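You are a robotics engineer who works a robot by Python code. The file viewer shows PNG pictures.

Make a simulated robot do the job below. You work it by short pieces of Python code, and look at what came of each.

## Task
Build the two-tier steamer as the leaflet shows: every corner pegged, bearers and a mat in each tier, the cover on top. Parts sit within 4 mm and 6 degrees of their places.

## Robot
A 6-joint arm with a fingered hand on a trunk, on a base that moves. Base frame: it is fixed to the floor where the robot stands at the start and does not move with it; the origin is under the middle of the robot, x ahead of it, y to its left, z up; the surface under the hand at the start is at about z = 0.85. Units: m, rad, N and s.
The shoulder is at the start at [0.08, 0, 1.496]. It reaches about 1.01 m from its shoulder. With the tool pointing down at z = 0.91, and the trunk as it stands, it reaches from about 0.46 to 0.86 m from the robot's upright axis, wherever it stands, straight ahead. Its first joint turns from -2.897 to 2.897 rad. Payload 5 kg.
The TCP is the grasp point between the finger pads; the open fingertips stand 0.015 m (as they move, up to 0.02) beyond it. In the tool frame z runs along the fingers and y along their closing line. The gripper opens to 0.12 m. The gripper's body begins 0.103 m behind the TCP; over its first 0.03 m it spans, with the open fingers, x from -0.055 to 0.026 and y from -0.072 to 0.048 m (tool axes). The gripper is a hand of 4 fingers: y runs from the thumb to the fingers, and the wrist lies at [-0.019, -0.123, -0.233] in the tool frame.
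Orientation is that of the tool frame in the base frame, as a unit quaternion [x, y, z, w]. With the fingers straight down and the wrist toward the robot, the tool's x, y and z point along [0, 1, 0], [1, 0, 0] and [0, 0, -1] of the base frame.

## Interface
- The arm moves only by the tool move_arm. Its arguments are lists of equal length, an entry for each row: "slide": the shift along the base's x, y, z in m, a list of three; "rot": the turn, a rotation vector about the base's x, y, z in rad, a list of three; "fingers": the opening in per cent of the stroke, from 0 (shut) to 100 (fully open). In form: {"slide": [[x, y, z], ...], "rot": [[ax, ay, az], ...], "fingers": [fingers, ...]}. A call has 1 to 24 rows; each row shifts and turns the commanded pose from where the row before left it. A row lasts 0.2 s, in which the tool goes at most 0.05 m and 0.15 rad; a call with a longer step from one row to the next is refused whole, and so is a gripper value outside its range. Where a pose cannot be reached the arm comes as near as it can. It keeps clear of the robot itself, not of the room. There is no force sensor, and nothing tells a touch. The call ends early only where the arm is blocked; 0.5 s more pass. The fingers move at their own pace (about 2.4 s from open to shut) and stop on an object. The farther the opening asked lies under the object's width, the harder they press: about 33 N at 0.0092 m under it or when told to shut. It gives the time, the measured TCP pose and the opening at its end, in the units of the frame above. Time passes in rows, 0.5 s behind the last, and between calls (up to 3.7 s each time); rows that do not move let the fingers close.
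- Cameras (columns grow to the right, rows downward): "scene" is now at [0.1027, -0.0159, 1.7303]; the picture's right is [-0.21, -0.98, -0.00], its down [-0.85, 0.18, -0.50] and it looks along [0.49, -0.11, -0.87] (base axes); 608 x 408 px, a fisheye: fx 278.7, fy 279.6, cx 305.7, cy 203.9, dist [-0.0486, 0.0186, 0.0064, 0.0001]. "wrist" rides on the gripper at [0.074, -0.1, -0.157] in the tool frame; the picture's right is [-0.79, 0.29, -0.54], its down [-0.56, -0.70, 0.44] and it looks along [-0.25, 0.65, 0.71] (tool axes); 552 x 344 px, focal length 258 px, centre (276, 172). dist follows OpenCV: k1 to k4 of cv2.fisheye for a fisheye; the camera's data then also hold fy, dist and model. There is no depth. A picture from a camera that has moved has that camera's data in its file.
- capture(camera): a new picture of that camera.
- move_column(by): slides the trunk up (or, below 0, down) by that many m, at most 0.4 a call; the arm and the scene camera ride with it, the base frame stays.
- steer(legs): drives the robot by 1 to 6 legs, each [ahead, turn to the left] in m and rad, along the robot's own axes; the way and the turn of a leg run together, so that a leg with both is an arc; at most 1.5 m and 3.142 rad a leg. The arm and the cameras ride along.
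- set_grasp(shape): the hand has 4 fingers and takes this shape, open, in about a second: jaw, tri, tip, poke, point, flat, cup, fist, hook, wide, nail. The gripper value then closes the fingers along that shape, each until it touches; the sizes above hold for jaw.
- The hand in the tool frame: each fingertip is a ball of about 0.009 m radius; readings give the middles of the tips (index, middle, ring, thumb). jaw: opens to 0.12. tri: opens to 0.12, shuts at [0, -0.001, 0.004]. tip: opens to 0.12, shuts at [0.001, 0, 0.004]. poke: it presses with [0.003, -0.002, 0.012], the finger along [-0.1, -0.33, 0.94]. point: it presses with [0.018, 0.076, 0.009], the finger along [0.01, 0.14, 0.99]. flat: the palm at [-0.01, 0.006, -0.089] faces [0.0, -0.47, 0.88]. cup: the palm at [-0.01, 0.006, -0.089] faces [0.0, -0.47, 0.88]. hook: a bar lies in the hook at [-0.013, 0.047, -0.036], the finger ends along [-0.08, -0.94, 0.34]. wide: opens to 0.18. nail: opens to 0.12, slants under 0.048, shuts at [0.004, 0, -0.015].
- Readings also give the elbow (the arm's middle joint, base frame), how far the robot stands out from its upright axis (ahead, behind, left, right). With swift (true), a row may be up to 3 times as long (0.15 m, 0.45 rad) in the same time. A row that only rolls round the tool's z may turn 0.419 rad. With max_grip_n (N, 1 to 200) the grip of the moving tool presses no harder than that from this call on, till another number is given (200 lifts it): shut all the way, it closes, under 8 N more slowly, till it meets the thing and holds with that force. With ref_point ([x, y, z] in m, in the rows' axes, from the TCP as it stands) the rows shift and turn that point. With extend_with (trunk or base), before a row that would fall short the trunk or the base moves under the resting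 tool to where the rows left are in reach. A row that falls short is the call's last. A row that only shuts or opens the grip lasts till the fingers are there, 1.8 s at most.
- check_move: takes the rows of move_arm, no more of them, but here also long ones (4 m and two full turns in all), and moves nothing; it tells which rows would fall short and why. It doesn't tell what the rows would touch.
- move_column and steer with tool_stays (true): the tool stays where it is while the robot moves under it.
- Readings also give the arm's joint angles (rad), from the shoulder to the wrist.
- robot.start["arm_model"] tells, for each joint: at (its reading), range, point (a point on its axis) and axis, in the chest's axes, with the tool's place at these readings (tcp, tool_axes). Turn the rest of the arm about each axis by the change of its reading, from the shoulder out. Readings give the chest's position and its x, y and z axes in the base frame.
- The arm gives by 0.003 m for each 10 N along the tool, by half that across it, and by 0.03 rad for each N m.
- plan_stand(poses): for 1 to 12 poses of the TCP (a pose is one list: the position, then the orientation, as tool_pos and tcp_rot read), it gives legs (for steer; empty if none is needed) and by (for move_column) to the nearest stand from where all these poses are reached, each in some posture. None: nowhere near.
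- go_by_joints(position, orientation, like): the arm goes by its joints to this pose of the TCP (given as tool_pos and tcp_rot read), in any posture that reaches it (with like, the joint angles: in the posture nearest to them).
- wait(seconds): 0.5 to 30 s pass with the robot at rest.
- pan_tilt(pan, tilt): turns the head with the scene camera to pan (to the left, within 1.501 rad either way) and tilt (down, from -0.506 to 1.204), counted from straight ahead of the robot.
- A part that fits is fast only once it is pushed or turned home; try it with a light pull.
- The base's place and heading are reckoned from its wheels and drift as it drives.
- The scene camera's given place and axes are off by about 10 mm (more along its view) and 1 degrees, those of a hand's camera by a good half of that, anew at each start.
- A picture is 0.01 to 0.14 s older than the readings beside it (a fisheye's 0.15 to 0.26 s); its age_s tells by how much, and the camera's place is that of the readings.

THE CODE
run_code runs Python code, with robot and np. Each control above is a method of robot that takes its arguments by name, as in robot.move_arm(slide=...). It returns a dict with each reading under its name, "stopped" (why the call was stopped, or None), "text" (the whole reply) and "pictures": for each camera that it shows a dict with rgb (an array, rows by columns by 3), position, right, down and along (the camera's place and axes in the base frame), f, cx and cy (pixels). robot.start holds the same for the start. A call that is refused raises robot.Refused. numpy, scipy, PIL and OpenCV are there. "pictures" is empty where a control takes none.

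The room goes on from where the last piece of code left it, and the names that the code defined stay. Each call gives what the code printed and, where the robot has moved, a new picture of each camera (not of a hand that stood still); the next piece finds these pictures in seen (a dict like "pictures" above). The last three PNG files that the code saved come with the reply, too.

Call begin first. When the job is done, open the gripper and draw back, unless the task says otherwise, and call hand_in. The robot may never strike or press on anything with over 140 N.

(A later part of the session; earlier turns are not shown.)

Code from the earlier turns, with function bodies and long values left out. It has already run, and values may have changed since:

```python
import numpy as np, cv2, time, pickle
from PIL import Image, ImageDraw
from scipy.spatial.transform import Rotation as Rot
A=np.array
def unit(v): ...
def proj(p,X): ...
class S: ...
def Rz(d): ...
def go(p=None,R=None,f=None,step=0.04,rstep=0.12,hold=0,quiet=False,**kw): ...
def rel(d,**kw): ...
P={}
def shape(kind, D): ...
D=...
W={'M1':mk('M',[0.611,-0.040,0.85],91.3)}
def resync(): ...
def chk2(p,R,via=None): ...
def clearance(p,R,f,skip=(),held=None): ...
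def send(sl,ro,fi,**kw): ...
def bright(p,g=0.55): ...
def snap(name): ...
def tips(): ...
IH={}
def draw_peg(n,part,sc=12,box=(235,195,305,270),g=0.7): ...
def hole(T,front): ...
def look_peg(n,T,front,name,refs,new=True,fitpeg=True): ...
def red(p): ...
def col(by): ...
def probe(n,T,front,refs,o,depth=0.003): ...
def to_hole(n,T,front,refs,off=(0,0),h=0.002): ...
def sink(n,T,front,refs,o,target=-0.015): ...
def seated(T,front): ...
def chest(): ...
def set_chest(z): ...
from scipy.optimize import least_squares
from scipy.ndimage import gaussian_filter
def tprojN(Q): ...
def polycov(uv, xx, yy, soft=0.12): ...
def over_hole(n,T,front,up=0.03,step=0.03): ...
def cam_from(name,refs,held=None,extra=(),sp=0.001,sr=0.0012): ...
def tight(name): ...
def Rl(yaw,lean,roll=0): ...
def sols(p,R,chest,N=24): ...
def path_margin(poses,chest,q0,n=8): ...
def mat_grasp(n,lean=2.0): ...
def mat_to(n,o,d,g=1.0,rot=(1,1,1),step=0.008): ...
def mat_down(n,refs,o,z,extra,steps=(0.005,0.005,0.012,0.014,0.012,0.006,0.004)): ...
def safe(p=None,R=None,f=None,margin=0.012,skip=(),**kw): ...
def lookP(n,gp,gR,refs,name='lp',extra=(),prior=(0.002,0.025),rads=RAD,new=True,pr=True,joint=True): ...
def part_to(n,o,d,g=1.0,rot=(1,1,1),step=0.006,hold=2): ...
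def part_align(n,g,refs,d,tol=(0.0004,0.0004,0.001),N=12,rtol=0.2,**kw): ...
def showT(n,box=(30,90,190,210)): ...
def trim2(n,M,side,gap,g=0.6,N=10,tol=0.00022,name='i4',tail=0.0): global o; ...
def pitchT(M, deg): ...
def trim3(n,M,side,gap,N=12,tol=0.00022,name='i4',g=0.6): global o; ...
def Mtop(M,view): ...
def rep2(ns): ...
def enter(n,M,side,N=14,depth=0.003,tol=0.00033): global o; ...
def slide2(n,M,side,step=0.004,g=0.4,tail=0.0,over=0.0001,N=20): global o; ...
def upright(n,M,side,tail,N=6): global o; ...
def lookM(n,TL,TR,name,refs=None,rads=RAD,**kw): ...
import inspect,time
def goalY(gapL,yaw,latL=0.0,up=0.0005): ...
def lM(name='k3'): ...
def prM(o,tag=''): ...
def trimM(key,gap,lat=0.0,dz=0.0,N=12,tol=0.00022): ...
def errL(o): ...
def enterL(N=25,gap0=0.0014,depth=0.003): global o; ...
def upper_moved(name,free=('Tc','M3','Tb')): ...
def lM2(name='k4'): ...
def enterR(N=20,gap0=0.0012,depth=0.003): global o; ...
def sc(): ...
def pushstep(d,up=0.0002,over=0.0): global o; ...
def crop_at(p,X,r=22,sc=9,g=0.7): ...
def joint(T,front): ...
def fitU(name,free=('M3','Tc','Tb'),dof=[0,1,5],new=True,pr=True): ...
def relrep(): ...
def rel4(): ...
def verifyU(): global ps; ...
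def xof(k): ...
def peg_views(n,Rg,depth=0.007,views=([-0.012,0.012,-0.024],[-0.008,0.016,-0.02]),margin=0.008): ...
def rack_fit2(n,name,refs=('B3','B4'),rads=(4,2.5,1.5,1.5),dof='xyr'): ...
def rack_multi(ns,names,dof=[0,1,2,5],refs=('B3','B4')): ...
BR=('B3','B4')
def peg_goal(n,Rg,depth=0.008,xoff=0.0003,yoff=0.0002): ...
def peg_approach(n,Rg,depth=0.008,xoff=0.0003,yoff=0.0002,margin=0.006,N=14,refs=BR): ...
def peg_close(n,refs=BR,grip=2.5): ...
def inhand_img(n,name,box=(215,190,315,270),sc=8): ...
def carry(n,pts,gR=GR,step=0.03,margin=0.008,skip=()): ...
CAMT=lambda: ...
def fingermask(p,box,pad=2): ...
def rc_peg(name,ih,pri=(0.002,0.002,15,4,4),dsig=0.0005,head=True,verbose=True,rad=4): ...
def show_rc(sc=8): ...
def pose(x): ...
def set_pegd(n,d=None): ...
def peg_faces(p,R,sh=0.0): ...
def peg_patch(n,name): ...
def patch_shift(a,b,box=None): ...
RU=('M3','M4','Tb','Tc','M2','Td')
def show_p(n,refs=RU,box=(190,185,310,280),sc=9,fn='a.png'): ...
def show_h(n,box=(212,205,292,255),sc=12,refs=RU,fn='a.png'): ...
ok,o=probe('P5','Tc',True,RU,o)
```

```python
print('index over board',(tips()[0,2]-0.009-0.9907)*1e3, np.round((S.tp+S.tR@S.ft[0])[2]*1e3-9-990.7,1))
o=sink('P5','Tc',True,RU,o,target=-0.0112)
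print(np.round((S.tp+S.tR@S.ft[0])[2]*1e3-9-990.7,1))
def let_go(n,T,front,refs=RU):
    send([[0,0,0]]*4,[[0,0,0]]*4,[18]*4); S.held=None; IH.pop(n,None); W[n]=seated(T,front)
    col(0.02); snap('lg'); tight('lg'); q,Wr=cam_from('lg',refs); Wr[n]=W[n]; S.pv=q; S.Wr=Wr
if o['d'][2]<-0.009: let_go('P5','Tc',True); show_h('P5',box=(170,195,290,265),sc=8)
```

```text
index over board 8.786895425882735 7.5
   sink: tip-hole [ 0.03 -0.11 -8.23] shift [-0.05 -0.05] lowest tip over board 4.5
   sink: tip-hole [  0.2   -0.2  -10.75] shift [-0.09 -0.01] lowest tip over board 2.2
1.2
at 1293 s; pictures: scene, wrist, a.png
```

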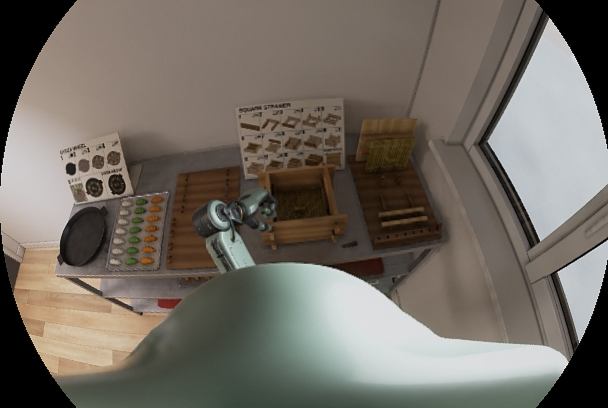

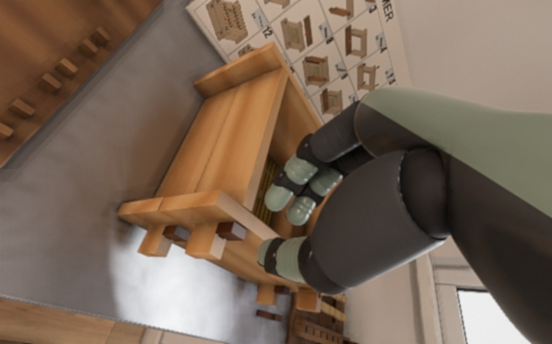

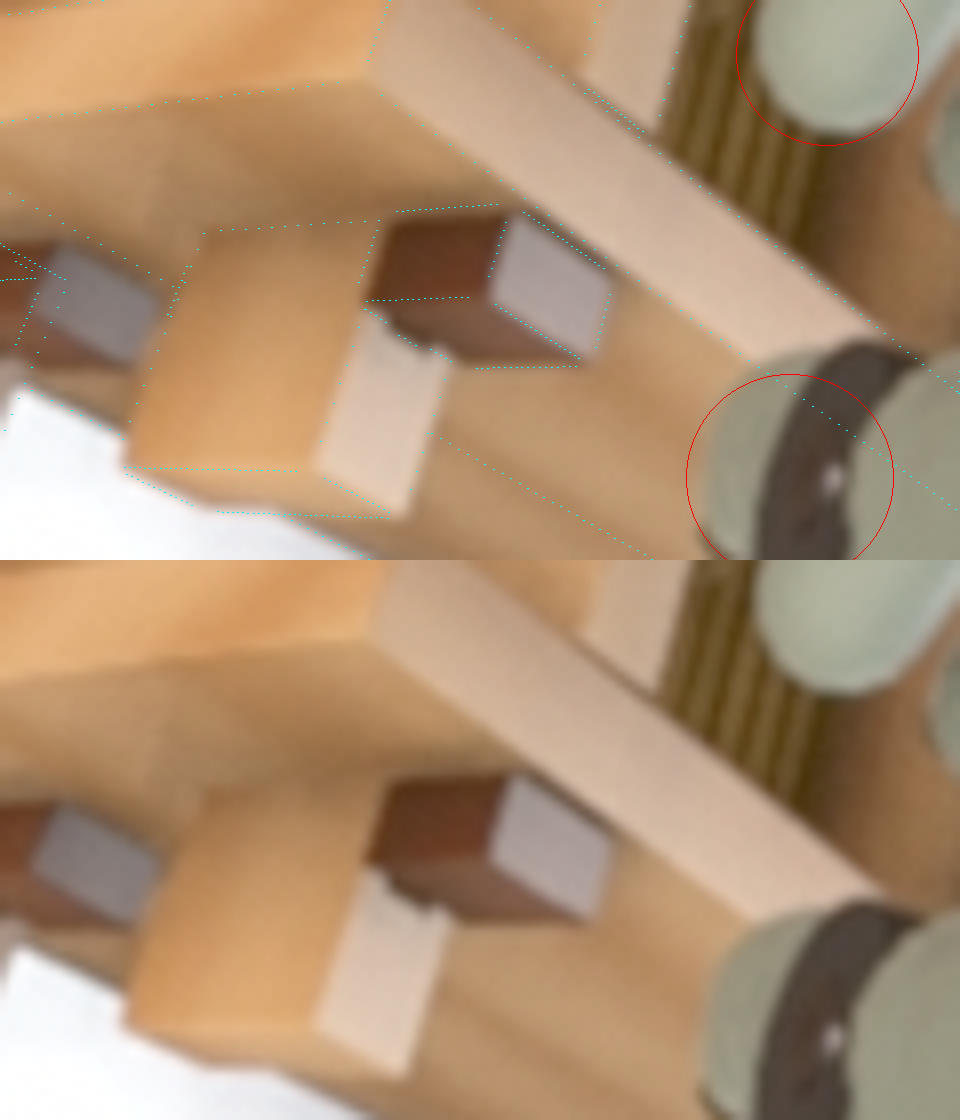

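```python
rel([0,0,0.04],step=0.015,hold=1,quiet=True); safe(A([0.43,-0.1,1.07]),Rl(1.8,0,-30),quiet=True)
for ro in (35,42):
    for T in ('Tb','Tc'):
        R=Rl(1.8,0,-ro); p=hole(T,0)+[0,0,0.046-0.013]+R@A([0,0,-0.0042]); print(ro,T,np.round(p,3),clearance(p,R,8,skip=('M3','M1','TR2','TL2','TR','TL'))[:2],chk2(p+[0,0,0.04],R),chk2(p,R))
Rg=Rl(1.8,0,-35)
safe(A([0.41,-0.30,1.06]),Rg,quiet=True); safe(A([0.39,-0.42,0.98]),Rg,quiet=True,skip=('pegs',))
set_chest(1.43); go(hold=2,quiet=True); col(-0.004); resync()
peg_approach('P6',Rg,depth=0.0085,xoff=0.0012)
```

```text
35 Tb [ 0.631 -0.142  1.007] (np.float64(0.12120369974624925), 'M4') every row is in reach every row is in reach
35 Tc [0.625 0.068 1.007] (np.float64(0.13260091269788668), 'leaf') every row is in reach every row is in reach
42 Tb [ 0.631 -0.142  1.007] (np.float64(0.10738834237819131), 'M4') every row is in reach every row is in reach
42 Tc [0.625 0.068 1.007] (np.float64(0.13098607876776083), 'leaf') every row is in reach every row is in reach
chest [-0.1184, -0.0006, 1.4308] elbow [0.0461, -0.0886, 1.0436]
t 1301.5 p [ 0.392  -0.4223  0.9795] err mm [ 2.  -2.3 -0.5] rot err deg [ 0.11 -0.1   0.02] w 0.0213
   rack fit med 0.19 n 60 p [ 374.37 -519.79  862.2 ] yaw 92.2 dcam [ 0.1 -0.9  0.8]
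   at grasp err (world) [-0.55  0.55  0.43] 13 rot err [-0.25  0.14 -0.02] [ 0.0108  0.0193  0.0055 -0.0113  0.0202  0.0048  0.0001 -0.0213  0.0049]
at 1313 s; pictures: scene, wrist, a.png
```

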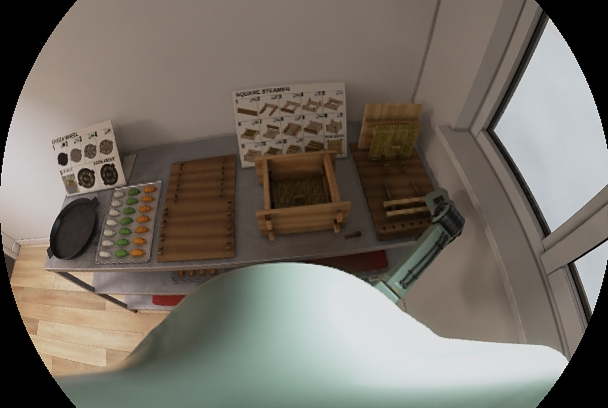

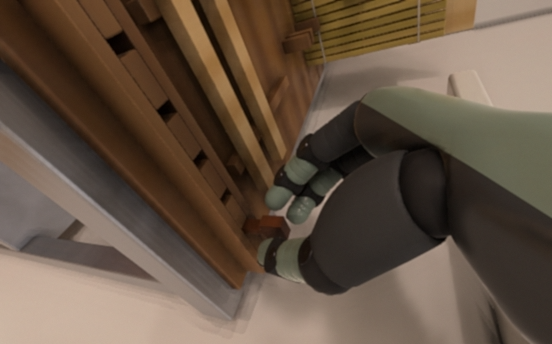

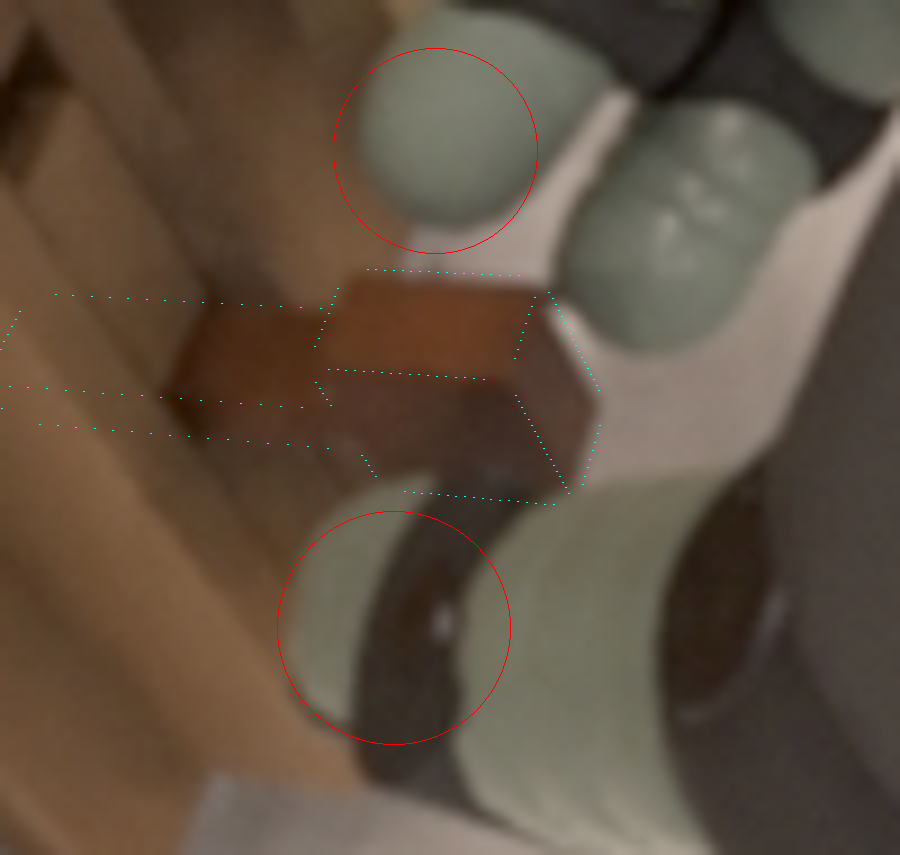

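```python
def trim_grasp(n,Rg,depth,xoff,yoff=0.0002,N=10,refs=BR,tol=0.00035):
    pg=peg_goal(n,Rg,depth,xoff,yoff)
    for i in range(N):
        snap('va'); tight('va'); cam_from('va',refs); e=S.tp-pg; print(np.round(e*1e3,2),end=' ')
        if abs(e[1])<tol and abs(e[0])<0.0007:
            if abs(e[2])<0.0006: break
            col(-e[2]); continue
        go(S.cp-np.clip(0.7*e,-0.0006,0.0006)*A([1,1,0.5]),step=0.003,hold=1,quiet=True)
    print(); return e
e=trim_grasp('P6',Rg,0.0085,0.0012)
if abs(e[1])<0.0005:
    im=peg_close('P6'); col(0.012); col(0.024); snap('vc'); print('   w',S.w,S.ft[[0,1,3]].ravel())
    Image.fromarray(np.hstack([im,inhand_img('P6','vc')])).save('a.png')
```

```text
[ 0.52 -0.75  0.51] [-0.79  0.   -0.04] [-0.81 -0.22  0.06] [ 1.21 -0.36 -0.69] [ 1.17 -0.42 -0.61] [-0.61  0.39  0.73] [-0.04  0.59 -0.81] [ 0.01  0.71 -0.94] [ 0.2   0.11 -0.19] 
   w 0.0055 [ 0.0111  0.0133  0.0053 -0.0116  0.0115  0.0046 -0.0003 -0.0141  0.0044] tip in hand [27.2 -0.  41.4] depth 49.6
   w 0.0055 [ 0.0111  0.0133  0.0053 -0.0116  0.0115  0.0046 -0.0003 -0.0141  0.0044]
at 1321 s; pictures: scene, wrist, a.png
```

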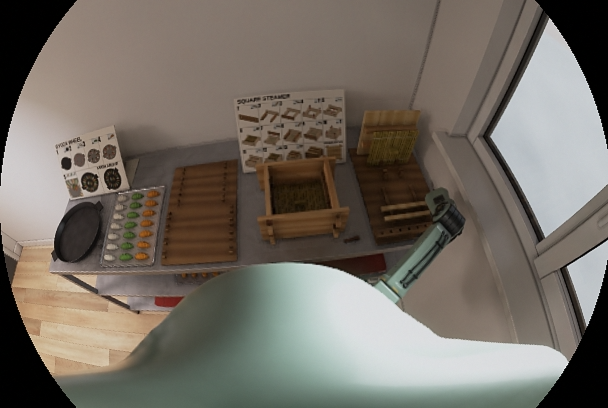

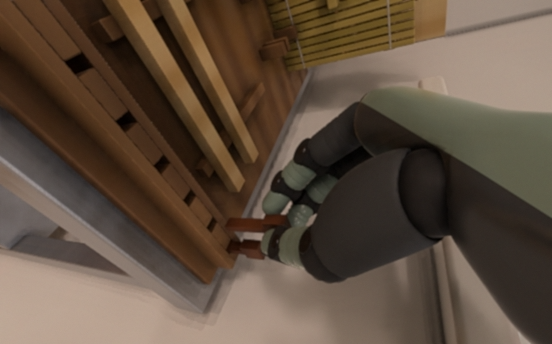

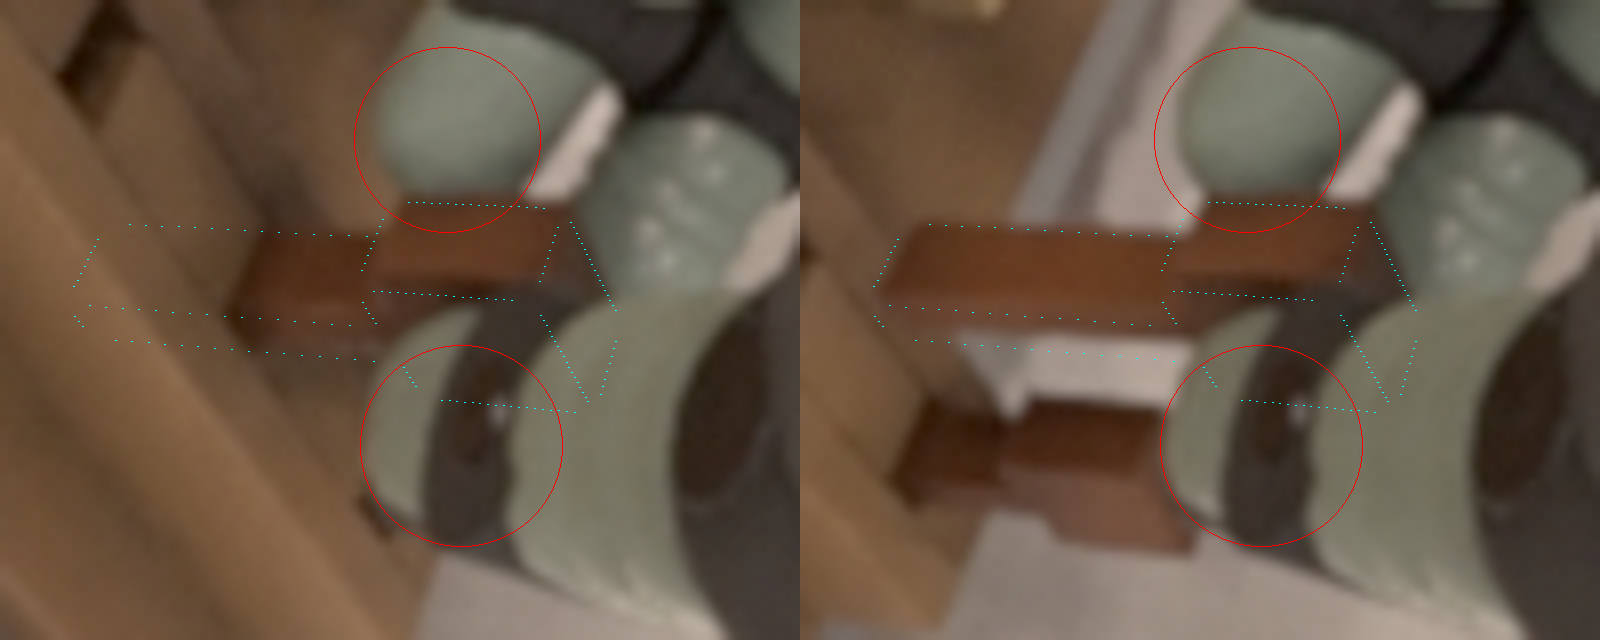

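```python
rel([0,0.008,0.03],step=0.012,hold=2,quiet=True); snap('vd'); print(S.w,S.ft[[0,1,3]].ravel(),clearance(S.cp,S.cR,8,skip=('pegs',))[:2])
def meas_peg(n,name='vd',**kw):
    ih=IH[n]
    for k in range(3): ih=rc_peg(name,ih,verbose=k==2,**kw)
    show_rc(); IH[n]=ih; Image.fromarray(inhand_img(n,name,sc=10)).save('a.png'); peg_patch(n,name)
meas_peg('P6')
```

```text
0.005 [ 0.0105  0.0133  0.0051 -0.0116  0.0115  0.0046  0.0006 -0.0142  0.0042] (np.float64(0.0266510903114108), 'sill')
vd rms 8.60 tip [27.09  1.14 41.53] depth 49.55 ypr world [87.4 -0.7  1. ] head [0.  1.8 4.3] blur 0.66 shrink 0.32 sd [0.02 0.05 0.31 0.09 0.09 0.01 0.  ]
at 1322 s; pictures: scene, wrist, a.png
```

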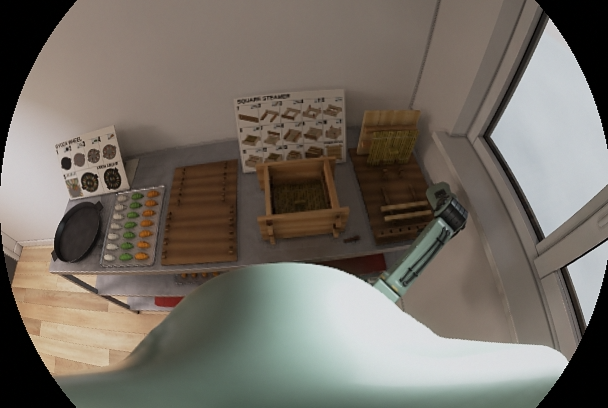

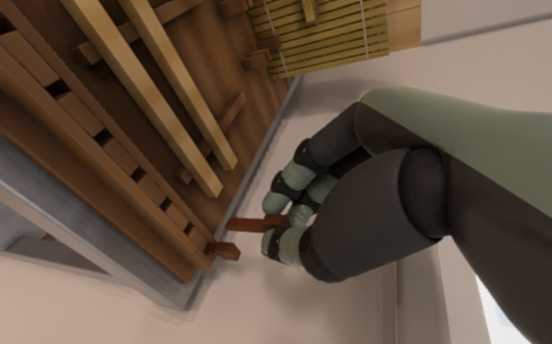

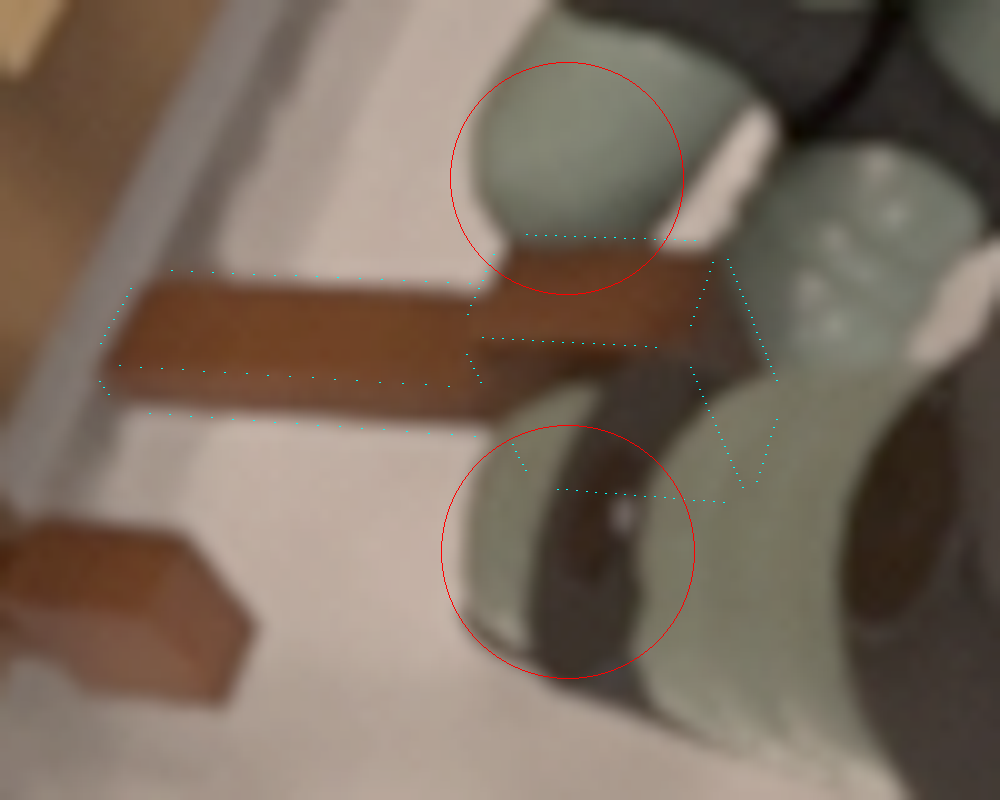

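```python
rel([0,0.004,0.028],step=0.012,hold=2,quiet=True); snap('vd'); print(S.w,S.ft[[0,1,3]].ravel(),clearance(S.cp,S.cR,8,skip=('pegs',))[:2])
meas_peg('P6'); Image.open('a.png').save('c.png')
carry('P6',[[0.39,-0.42,0.98]],skip=('pegs',)); carry('P6',[[0.44,-0.30,1.03]])
set_chest(1.49); go(hold=2,quiet=True); col(-0.004); resync()
carry('P6',[[0.60,-0.17,1.025]]); over_hole('P6','Tb',False,up=0.032)
RB=('M3','Tb','Tc','M1','Ta','M4')
o=look_peg('P6','Tb',False,'th',RB,fitpeg=False); print(patch_shift(P['vd'],P['th']),S.ft[[0,1,3]].ravel())
show_p('P6',refs=RB); show_p('P6',refs=RB,box=(0,0,420,344),sc=3,fn='b.png')
```

```text
0.0044 [ 0.0105  0.0133  0.0051 -0.0116  0.0115  0.0046  0.0006 -0.0142  0.0042] (np.float64(0.01639293789637121), 'sill')
vd rms 5.76 tip [25.97  0.47 42.32] depth 49.55 ypr world [86.6  1.2  1.6] head [0.2 1.7 4.2] blur 0.61 shrink 0.36 sd [0.01 0.02 0.25 0.05 0.05 0.01 0.  ]
chest [-0.1204, 0.0004, 1.4904] elbow [0.0472, -0.0481, 1.094]
t 1327.9 p [ 0.4355 -0.2964  1.0778] err mm [-2.5  1.6 -1.8] rot err deg [-0.35  0.1  -0.26] w 0.0059
   th med 0.31 dcam [-0.9 -1.2 -0.8] | tip-hole [ 4.77  0.07 31.26] along sight [ 32.09 -33.15] ypr [-0.1  0.  -0.1] n 0 tip in hand [26.   0.5 42.3] tool-cmd [-0.3  0.3 -0.7]
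[1.1486 0.7531] [ 0.0112  0.0123  0.0059 -0.0118  0.0117  0.0047 -0.0003 -0.0135  0.0037]
at 1332 s; pictures: scene, wrist, c.png, a.png, b.png
```

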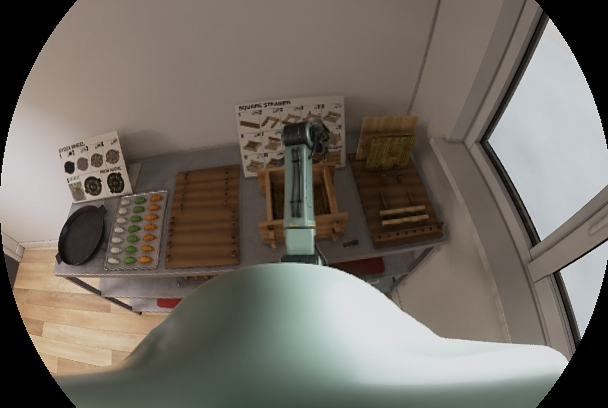

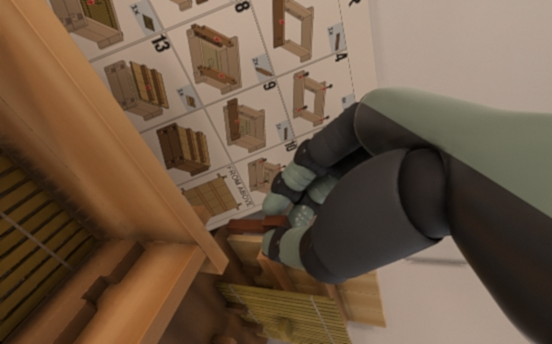

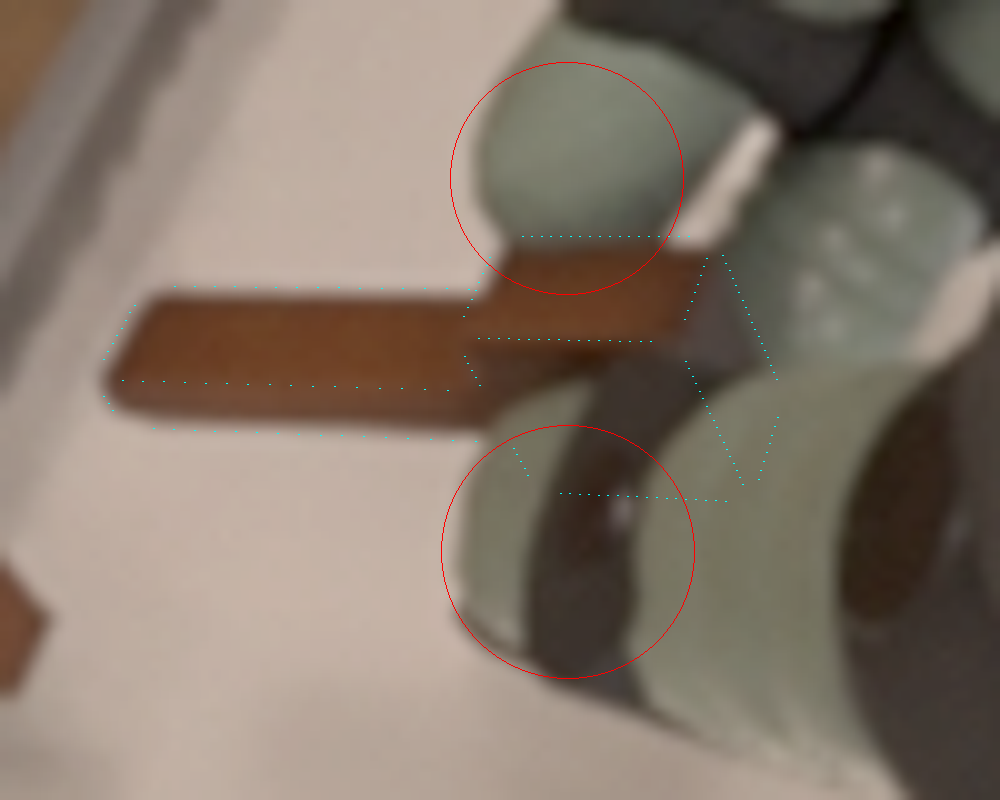

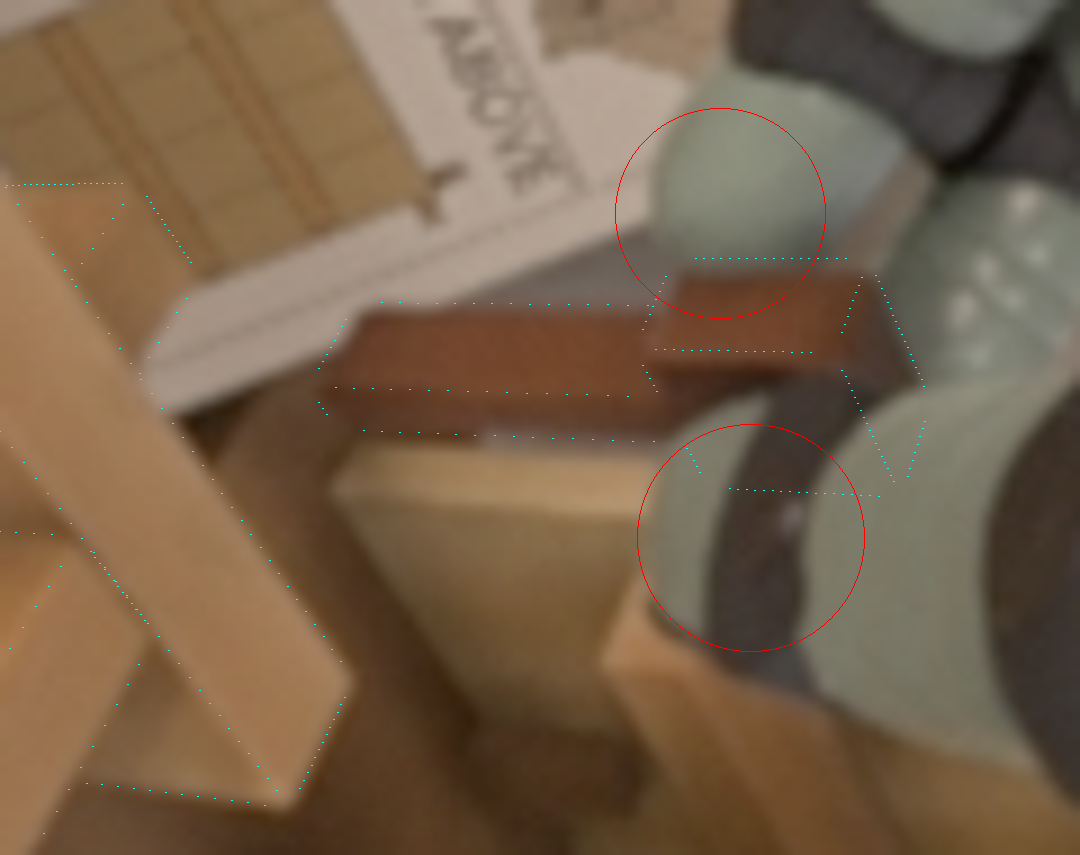

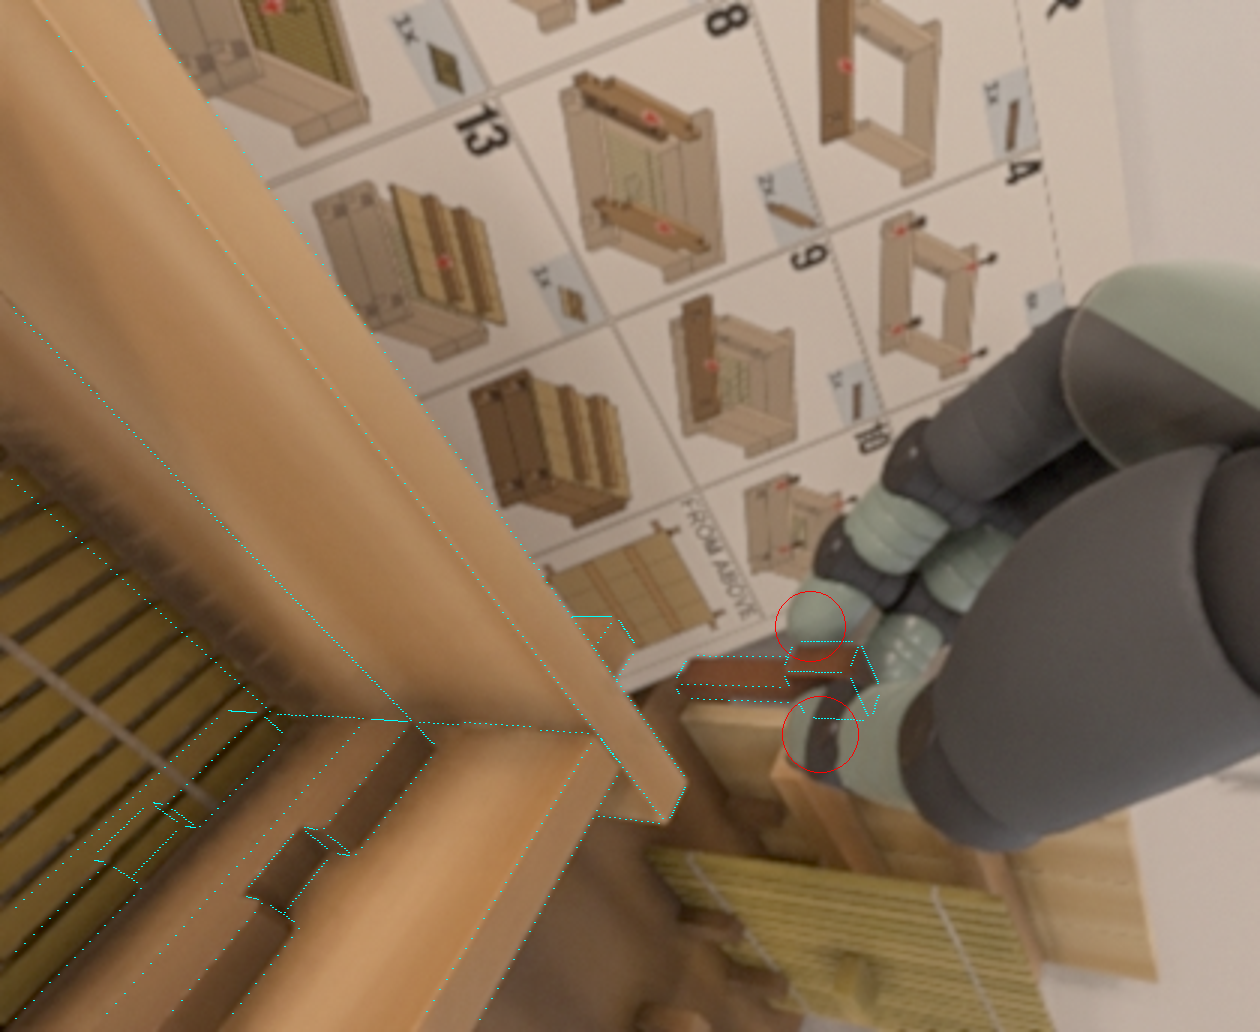

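```python
def occl_mask(q,names,pad=2):
    m=np.zeros((344,552),np.uint8)
    for k in names:
        b=shape(W[k]['kind'],D)[0][0]; V=A([[b[i,0],b[j,1],b[l,2]] for i in (0,1) for j in (0,1) for l in (0,1)])
        V[:,0]=np.clip(V[:,0],((W[k]['R'].T@(S.tp-W[k]['p']))[0])-0.07,((W[k]['R'].T@(S.tp-W[k]['p']))[0])+0.07)
        U=A([proj(q,W[k]['p']+W[k]['R']@v) for v in V]); cv2.fillConvexPoly(m,cv2.convexHull(np.round(U).astype(np.int32)),1)
    return cv2.dilate(m,cv2.getStructuringElement(cv2.MORPH_ELLIPSE,(2*pad+1,2*pad+1)))>0
def rc_track(name,ih,occ=None,sh=0.00034,blur=0.66,verbose=True,twist=True,pri=(1.0,1.0,2.0,3.0)):
    p=P[name]; rgb=p['rgb'].astype(float)/255; ax=tprojN(A([ih[0],ih[0]+ih[1][:,2]*0.054])); K=3
    x0,y0=np.floor(ax.min(0)-[14,16]).astype(int); x1,y1=np.ceil(ax.max(0)+[12,14]).astype(int)
    yy,xx=np.mgrid[y0*K:y1*K,x0*K:x1*K].astype(float); xx=(xx+0.5)/K-0.5; yy=(yy+0.5)/K-0.5
    Y,X=np.mgrid[y0:y1,x0:x1]; I=rgb[y0:y1,x0:x1]; bad=fingermask(p,(x0,y0,x1,y1))
    if occ is not None: bad=bad|occ[y0:y1,x0:x1]
    hd=ih[0]+ih[1][:,2]*0.046; ry=unit(hd-CAMT()); e1=unit(np.cross(ry,ih[1][:,2])); e2=np.cross(ry,e1)
    rax=unit(np.cross(ih[1][:,2],e1))
    def pose(x):
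        R=Rot.from_rotvec(np.radians(x[2])*rax).as_matrix()@ih[1]@Rz(x[3]); t_=hd+(e1*x[0]+e2*x[1])*1e-3-R[:,2]*0.046; r_=t_-CAMT()
        return t_+r_*(S.pegd-t_@S.dn)/(r_@S.dn),R
    def layers(x):
        Fs,Fh=peg_faces(*pose(x),sh=sh); L=[np.zeros_like(xx) for _ in range(5)]
        for uv,vis,k in Fh:
            if vis: L[2+k]+=polycov(uv,xx,yy,0.17)
        h=np.clip(L[2]+L[3]+L[4],0,1)
        for uv,vis,k in Fs:
            if vis: L[k]+=polycov(uv,xx,yy,0.17)*(1-h)
        return [gaussian_filter(l,blur*K,mode='nearest').reshape(y1-y0,K,x1-x0,K).mean((1,3)) for l in L]
    e=unit(ax[1]-ax[0]); Ln=np.linalg.norm(ax[1]-ax[0]); t=((X-ax[0,0])*e[0]+(Y-ax[0,1])*e[1])/Ln; x=np.zeros(4)
    for it in range(3):
        l=layers(x); sil=sum(l); out=(sil<(0.002 if it==0 else 0.01))&~bad
        w1=gaussian_filter(out*1.0,1.0); w2=gaussian_filter(out*1.0,2.5); Bg=np.stack([(gaussian_filter(I[...,c]*out,1.0)+0.003*gaussian_filter(I[...,c]*out,2.5))/(w1+0.003*w2+1e-9) for c in range(3)],-1)
        use=(sil>0.01)&~bad&(t<1.05)&((w1>0.004)|(sil>0.985)); tc=t-0.4
        def res(x,o_=False):
            l=layers(x); b=1-sum(l); M=np.stack([l[0],l[0]*tc,l[1],l[1]*tc,l[2],l[2]*tc,l[3],l[4]],-1)[use]; T=(I-b[...,None]*Bg)[use]
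            c=np.linalg.solve(M.T@M+np.diag([1e-6,1e-3,1e-6,3e-2,1e-6,3e-2,1e-4,1e-4]),M.T@T); r=(M@c-T)*255
            if o_: return M@c+(b[...,None]*Bg)[use],r
            return np.r_[r.ravel()/3.5,4*x/A(pri if twist else (*pri[:3],0.01))]
        hs=[.03,.03,.15,.3]
        s=least_squares(res,x,x_scale=[0.2,0.2,1,2],loss='soft_l1',jac=lambda x: np.stack([(res(x+np.eye(4)[i]*h)-res(x-np.eye(4)[i]*h))/(2*h) for i,h in enumerate(hs)],1),max_nfev=8); x=s.x
    m,r=res(x,True); pp,R=pose(x); J=I.copy(); J[use]=m; rc_peg.im=(np.clip(np.hstack([I,J,np.where(use[...,None],I,0)]),0,1)**0.7*255).astype(np.uint8)
    if verbose: print('   track',name,'rms %.1f n %d'%(r.std(),use.sum()),'x',np.round(x,2),'tip',np.round(pp*1e3,2),'world d',np.round(S.tR@(pp-ih[0])*1e3,2))
    return pp,R
ihr=IH['P6']; t0=time.time()
rc_track('vd',ihr); a=rc_track('th',ihr); show_rc(); print(time.time()-t0)
occ=np.zeros((344,552),bool); occ[:,:246]=True
rc_track('vd',ihr,occ); rc_track('th',ihr,occ);
```

```text
track vd rms 4.7 n 817 x [ 0.01 -0.1   0.02  0.51] tip [25.86  0.57 42.4 ] world d [ 0.12 -0.12  0.  ]
   track th rms 6.8 n 802 x [ 1.09 -0.12  1.71  0.79] tip [25.95  0.82 42.34] world d [0.35 0.02 0.01]
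2.7967584133148193
   track vd rms 4.0 n 497 x [ 0.02 -0.09  0.07  1.03] tip [25.88  0.57 42.39] world d [ 0.12 -0.09  0.  ]
   track th rms 5.5 n 479 x [ 0.61 -0.4  -0.11  2.53] tip [25.18  0.27 42.89] world d [-0.07 -0.99 -0.02]
at 1332 s; pictures: none, as the robot has not moved
```

```python
S.p_over=S.cp.copy()
col(0.055); go(S.cp+[0,0,0.06],step=0.02,hold=2,quiet=True); snap('vd'); print(S.w,S.ft[[0,1,3]].ravel(),chest()); meas_peg('P6')
```

```text
0.0058 [ 0.0112  0.0123  0.0059 -0.0118  0.0117  0.0047 -0.0003 -0.0135  0.0037] 1.5429
vd rms 6.68 tip [28.87 -2.83 40.29] depth 49.55 ypr world [90.3 -8.2  5.6] head [-2.2  2.2  6.8] blur 0.81 shrink -0.54 sd [0.03 0.06 0.36 0.15 0.18 0.02 0.01]
Traceback (most recent call last):
  File "code258", line 2, in <module>
    col(0.055); go(S.cp+[0,0,0.06],step=0.02,hold=2,quiet=True); snap('vd'); print(S.w,S.ft[[0,1,3]].ravel(),chest()); meas_peg('P6')
                                                                                                                       ~~~~~~~~^^^^^^
  File "code255", line 5, in meas_peg
    show_rc(); IH[n]=ih; Image.fromarray(inhand_img(n,name,sc=10)).save('a.png'); peg_patch(n,name)
                                         ~~~~~~~~~~^^^^^^^^^^^^^^
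  File "code243", line 7, in inhand_img
    ride(n,name); return draw_peg(name,{n:W[n]},box=box,sc=sc)
                         ~~~~~~~~^^^^^^^^^^^^^^^^^^^^^^^^^^^^^
  File "code71", line 4, in draw_peg
    im=Image.fromarray(overlay(bright(q,g),part,D,sc,box)); d=ImageDraw.Draw(im)
                       ~~~~~~~^^^^^^^^^^^^^^^^^^^^^^^^^^^
TypeError: 'numpy.ndarray' object is not callable
at 1335 s; pictures: scene, wrist
```

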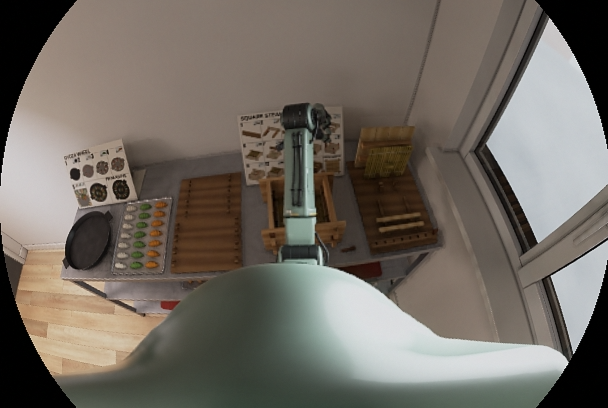

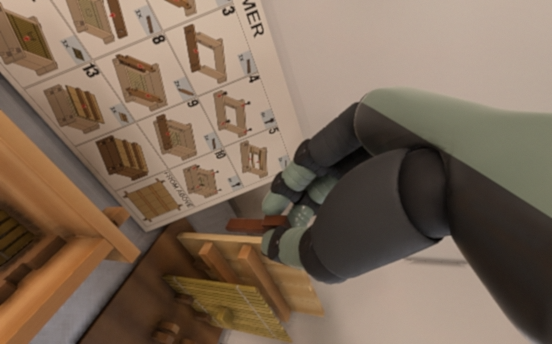

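```python
import linecache,gc,types
fn=[o_ for o_ in gc.get_objects() if isinstance(o_,types.FunctionType) and o_.__name__=='occ']
print(fn)
found=None
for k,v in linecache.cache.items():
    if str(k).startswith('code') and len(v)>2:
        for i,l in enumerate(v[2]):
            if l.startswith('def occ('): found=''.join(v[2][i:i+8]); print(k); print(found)
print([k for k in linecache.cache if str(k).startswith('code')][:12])
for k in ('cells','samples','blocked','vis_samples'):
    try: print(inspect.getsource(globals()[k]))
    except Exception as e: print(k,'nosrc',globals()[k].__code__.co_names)
```

```text
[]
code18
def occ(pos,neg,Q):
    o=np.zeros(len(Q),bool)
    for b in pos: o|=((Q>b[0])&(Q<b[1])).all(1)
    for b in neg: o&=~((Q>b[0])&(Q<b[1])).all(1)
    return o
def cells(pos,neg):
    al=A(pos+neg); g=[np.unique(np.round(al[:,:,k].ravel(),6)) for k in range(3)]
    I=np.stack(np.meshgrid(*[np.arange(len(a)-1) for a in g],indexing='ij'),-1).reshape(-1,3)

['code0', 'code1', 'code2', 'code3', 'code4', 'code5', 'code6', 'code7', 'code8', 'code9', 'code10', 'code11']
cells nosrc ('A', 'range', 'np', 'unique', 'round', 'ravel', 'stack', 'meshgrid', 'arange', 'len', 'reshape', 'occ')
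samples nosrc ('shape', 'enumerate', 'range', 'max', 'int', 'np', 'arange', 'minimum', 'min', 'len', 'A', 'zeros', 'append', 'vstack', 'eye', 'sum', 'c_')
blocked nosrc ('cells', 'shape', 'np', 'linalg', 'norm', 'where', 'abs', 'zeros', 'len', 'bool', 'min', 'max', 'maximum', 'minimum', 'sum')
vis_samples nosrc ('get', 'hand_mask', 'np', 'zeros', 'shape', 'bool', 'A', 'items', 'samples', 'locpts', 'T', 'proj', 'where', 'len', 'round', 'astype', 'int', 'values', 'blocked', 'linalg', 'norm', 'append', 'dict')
at 1335 s; pictures: none, as the robot has not moved
```

```python
defs=[(k,''.join(v[2][i:i+5])) for k,v in linecache.cache.items() if str(k).startswith('code') and len(v)>2 for i,l in enumerate(v[2]) if l.startswith('def occ(')]
print(len(defs)); exec(defs[-1][1])
IH['P6']=ihr
p=S.cp+[0.02,0,0.03]; print(clearance(p,S.cR,8)[:2],chk2(p,S.cR))
safe(p,S.cR,step=0.015,hold=2,quiet=True); snap('vd'); print(S.w,S.ft[[0,1,3]].ravel(),chest()); meas_peg('P6')
```

```text
1
(np.float64(0.16789342220936035), 'cover') every row is in reach
0.0058 [ 0.0112  0.0123  0.0059 -0.0118  0.0117  0.0047 -0.0003 -0.0135  0.0037] 1.5429
vd rms 7.10 tip [25.51  1.03 42.65] depth 49.55 ypr world [97.  -0.8  0. ] head [-0.8  2.3  4.9] blur 0.57 shrink 0.28 sd [0.03 0.07 0.31 0.12 0.13 0.02 0.01]
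at 1336 s; pictures: scene, wrist, a.png
```

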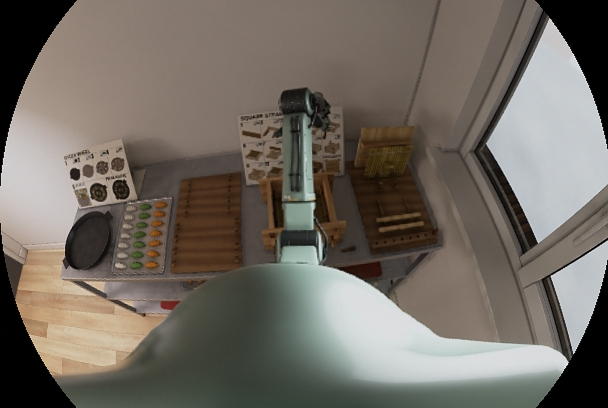

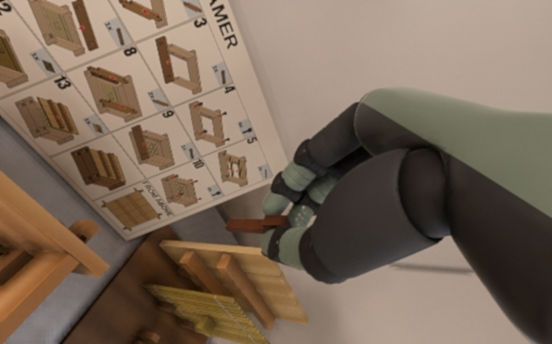

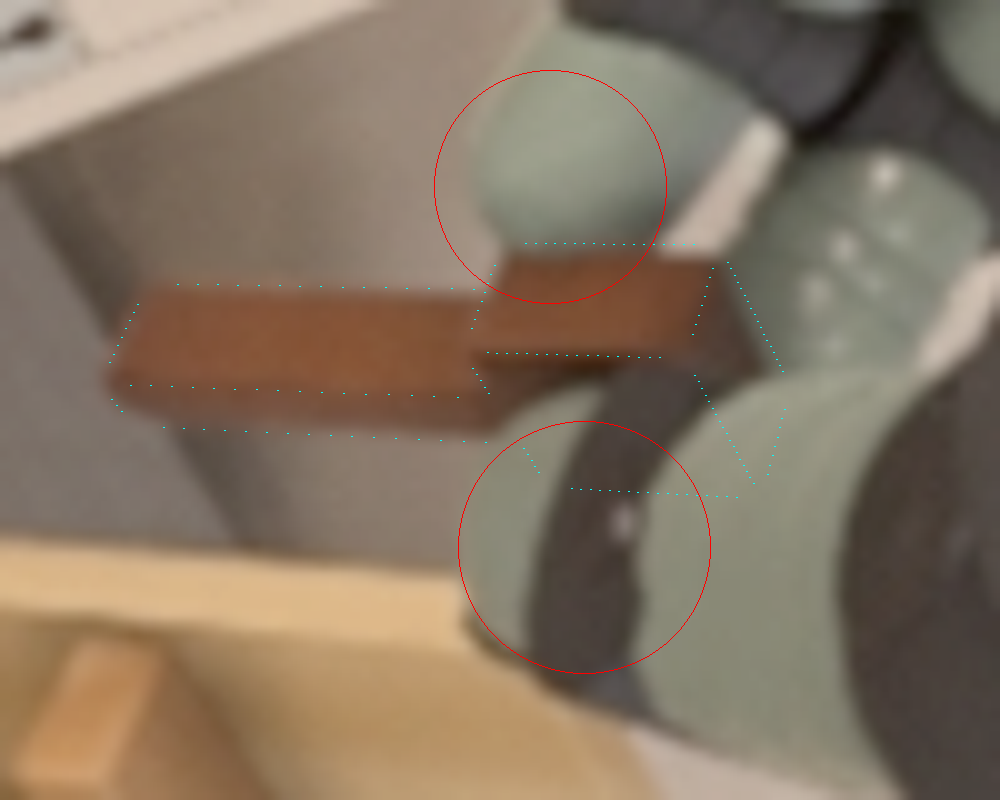

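```python
safe(S.cp+[0.005,0,0.035],S.cR,step=0.015,hold=2,quiet=True); snap('vd'); print(S.w,S.ft[[0,1,3]].ravel(),chest()); meas_peg('P6'); ihr=IH['P6']; rc_track('vd',ihr); rc_track('th',ihr);
```

```text
0.0058 [ 0.0112  0.0123  0.0059 -0.0118  0.0117  0.0047 -0.0003 -0.0135  0.0037] 1.5429
vd rms 4.07 tip [26.04  0.91 42.27] depth 49.55 ypr world [96.6 -1.1 -0.4] head [-0.5  1.9  4.7] blur 0.64 shrink 0.30 sd [0.02 0.08 0.32 0.12 0.14 0.02 0.01]
   track vd rms 3.5 n 807 x [ 0.05 -0.03  0.17 -0.19] tip [26.05  1.01 42.26] world d [0.09 0.03 0.  ]
   track th rms 6.7 n 801 x [ 0.69  0.07  0.62 -3.01] tip [26.03  0.69 42.28] world d [-0.22 -0.04 -0.01]
at 1337 s; pictures: scene, wrist, a.png
```

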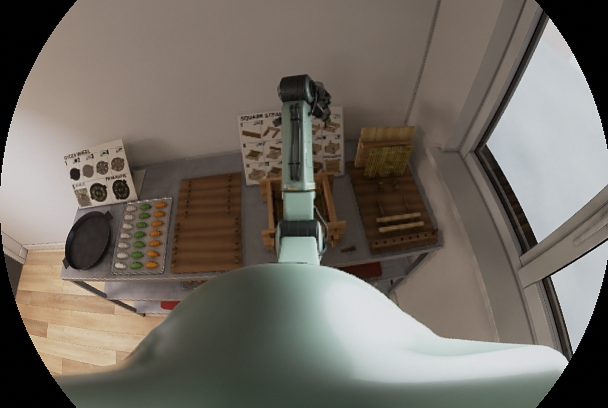

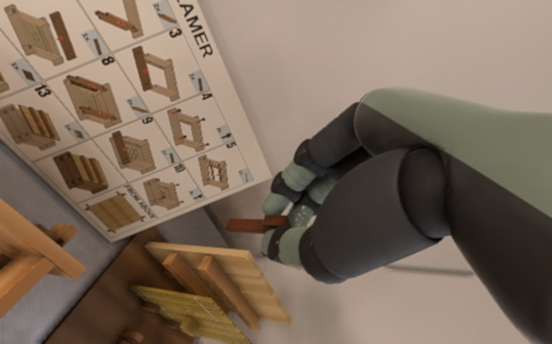

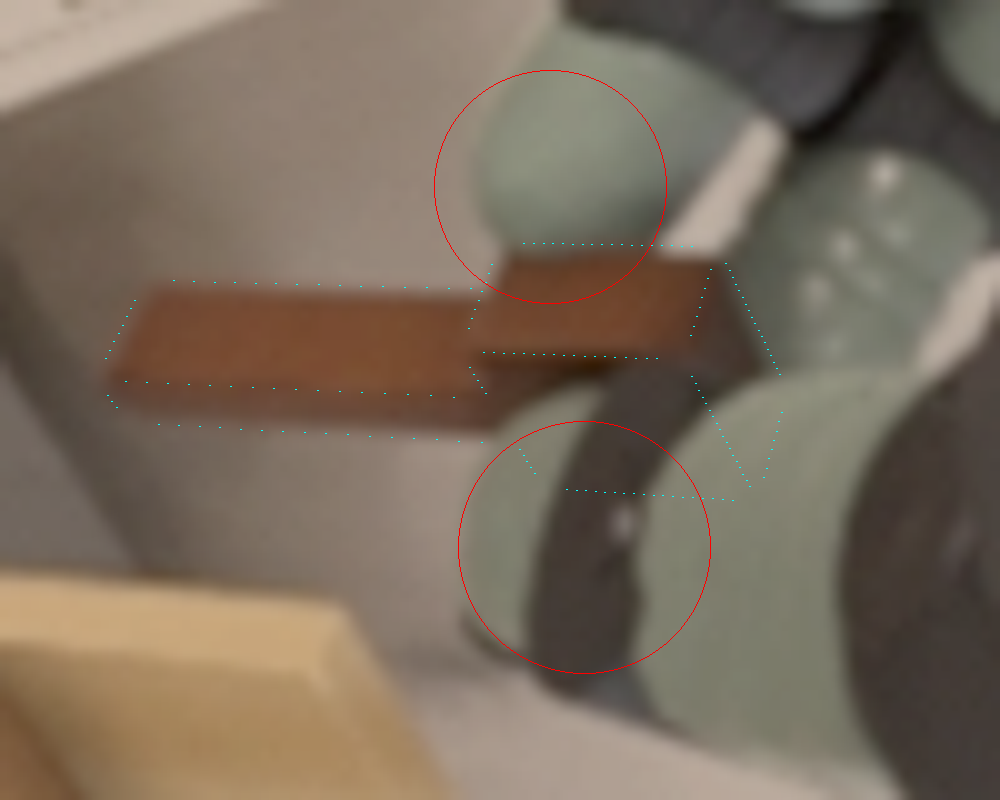

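```python
over_hole('P6','Tb',False,up=0.087); col(-0.055)
o=look_peg('P6','Tb',False,'th',RB,fitpeg=False); rc_track('th',ihr); print(S.ft[[0,1,3]].ravel())
o=to_hole('P6','Tb',False,RB,off=(0,0),h=0.0025); print(S.ft[[0,1,3]].ravel(),patch_shift(P['th'],P['al']))
om=occl_mask(S.pv,['M3']); rc_track('al',ihr,om); rc_track('vd',ihr,om); show_h('P6',refs=RB,box=(195,195,295,265),sc=9)
```

```text
th med 0.38 dcam [-0.4 -1.3 -1.4] | tip-hole [ 7.48  0.38 32.59] along sight [ 33.86 -37.76] ypr [ 0.3  0.1 -0.3] n 0 tip in hand [26.   0.9 42.3] tool-cmd [2.2 0.7 0.6]
   track th rms 3.4 n 816 x [-0.05  0.09 -0.03  0.49] tip [26.16  0.85 42.19] world d [-0.07  0.14 -0.  ]
[ 0.0112  0.0123  0.0059 -0.0118  0.0117  0.0047 -0.0003 -0.0135  0.0037]
   aligned after 1 tip-hole [0.   0.11 2.45] ypr [-0.3 -0.   0.2]
[ 0.0112  0.0123  0.0059 -0.0118  0.0117  0.0047 -0.0003 -0.0135  0.0037] [ 0.0742 -0.0438]
   track al rms 3.1 n 549 x [-0.03  0.11  0.72  0.19] tip [26.46  1.31 41.98] world d [0.38 0.53 0.01]
   track vd rms 3.5 n 531 x [ 0.05  0.01  0.17 -0.28] tip [26.09  0.97 42.23] world d [0.06 0.07 0.  ]
at 1342 s; pictures: scene, wrist, a.png
```

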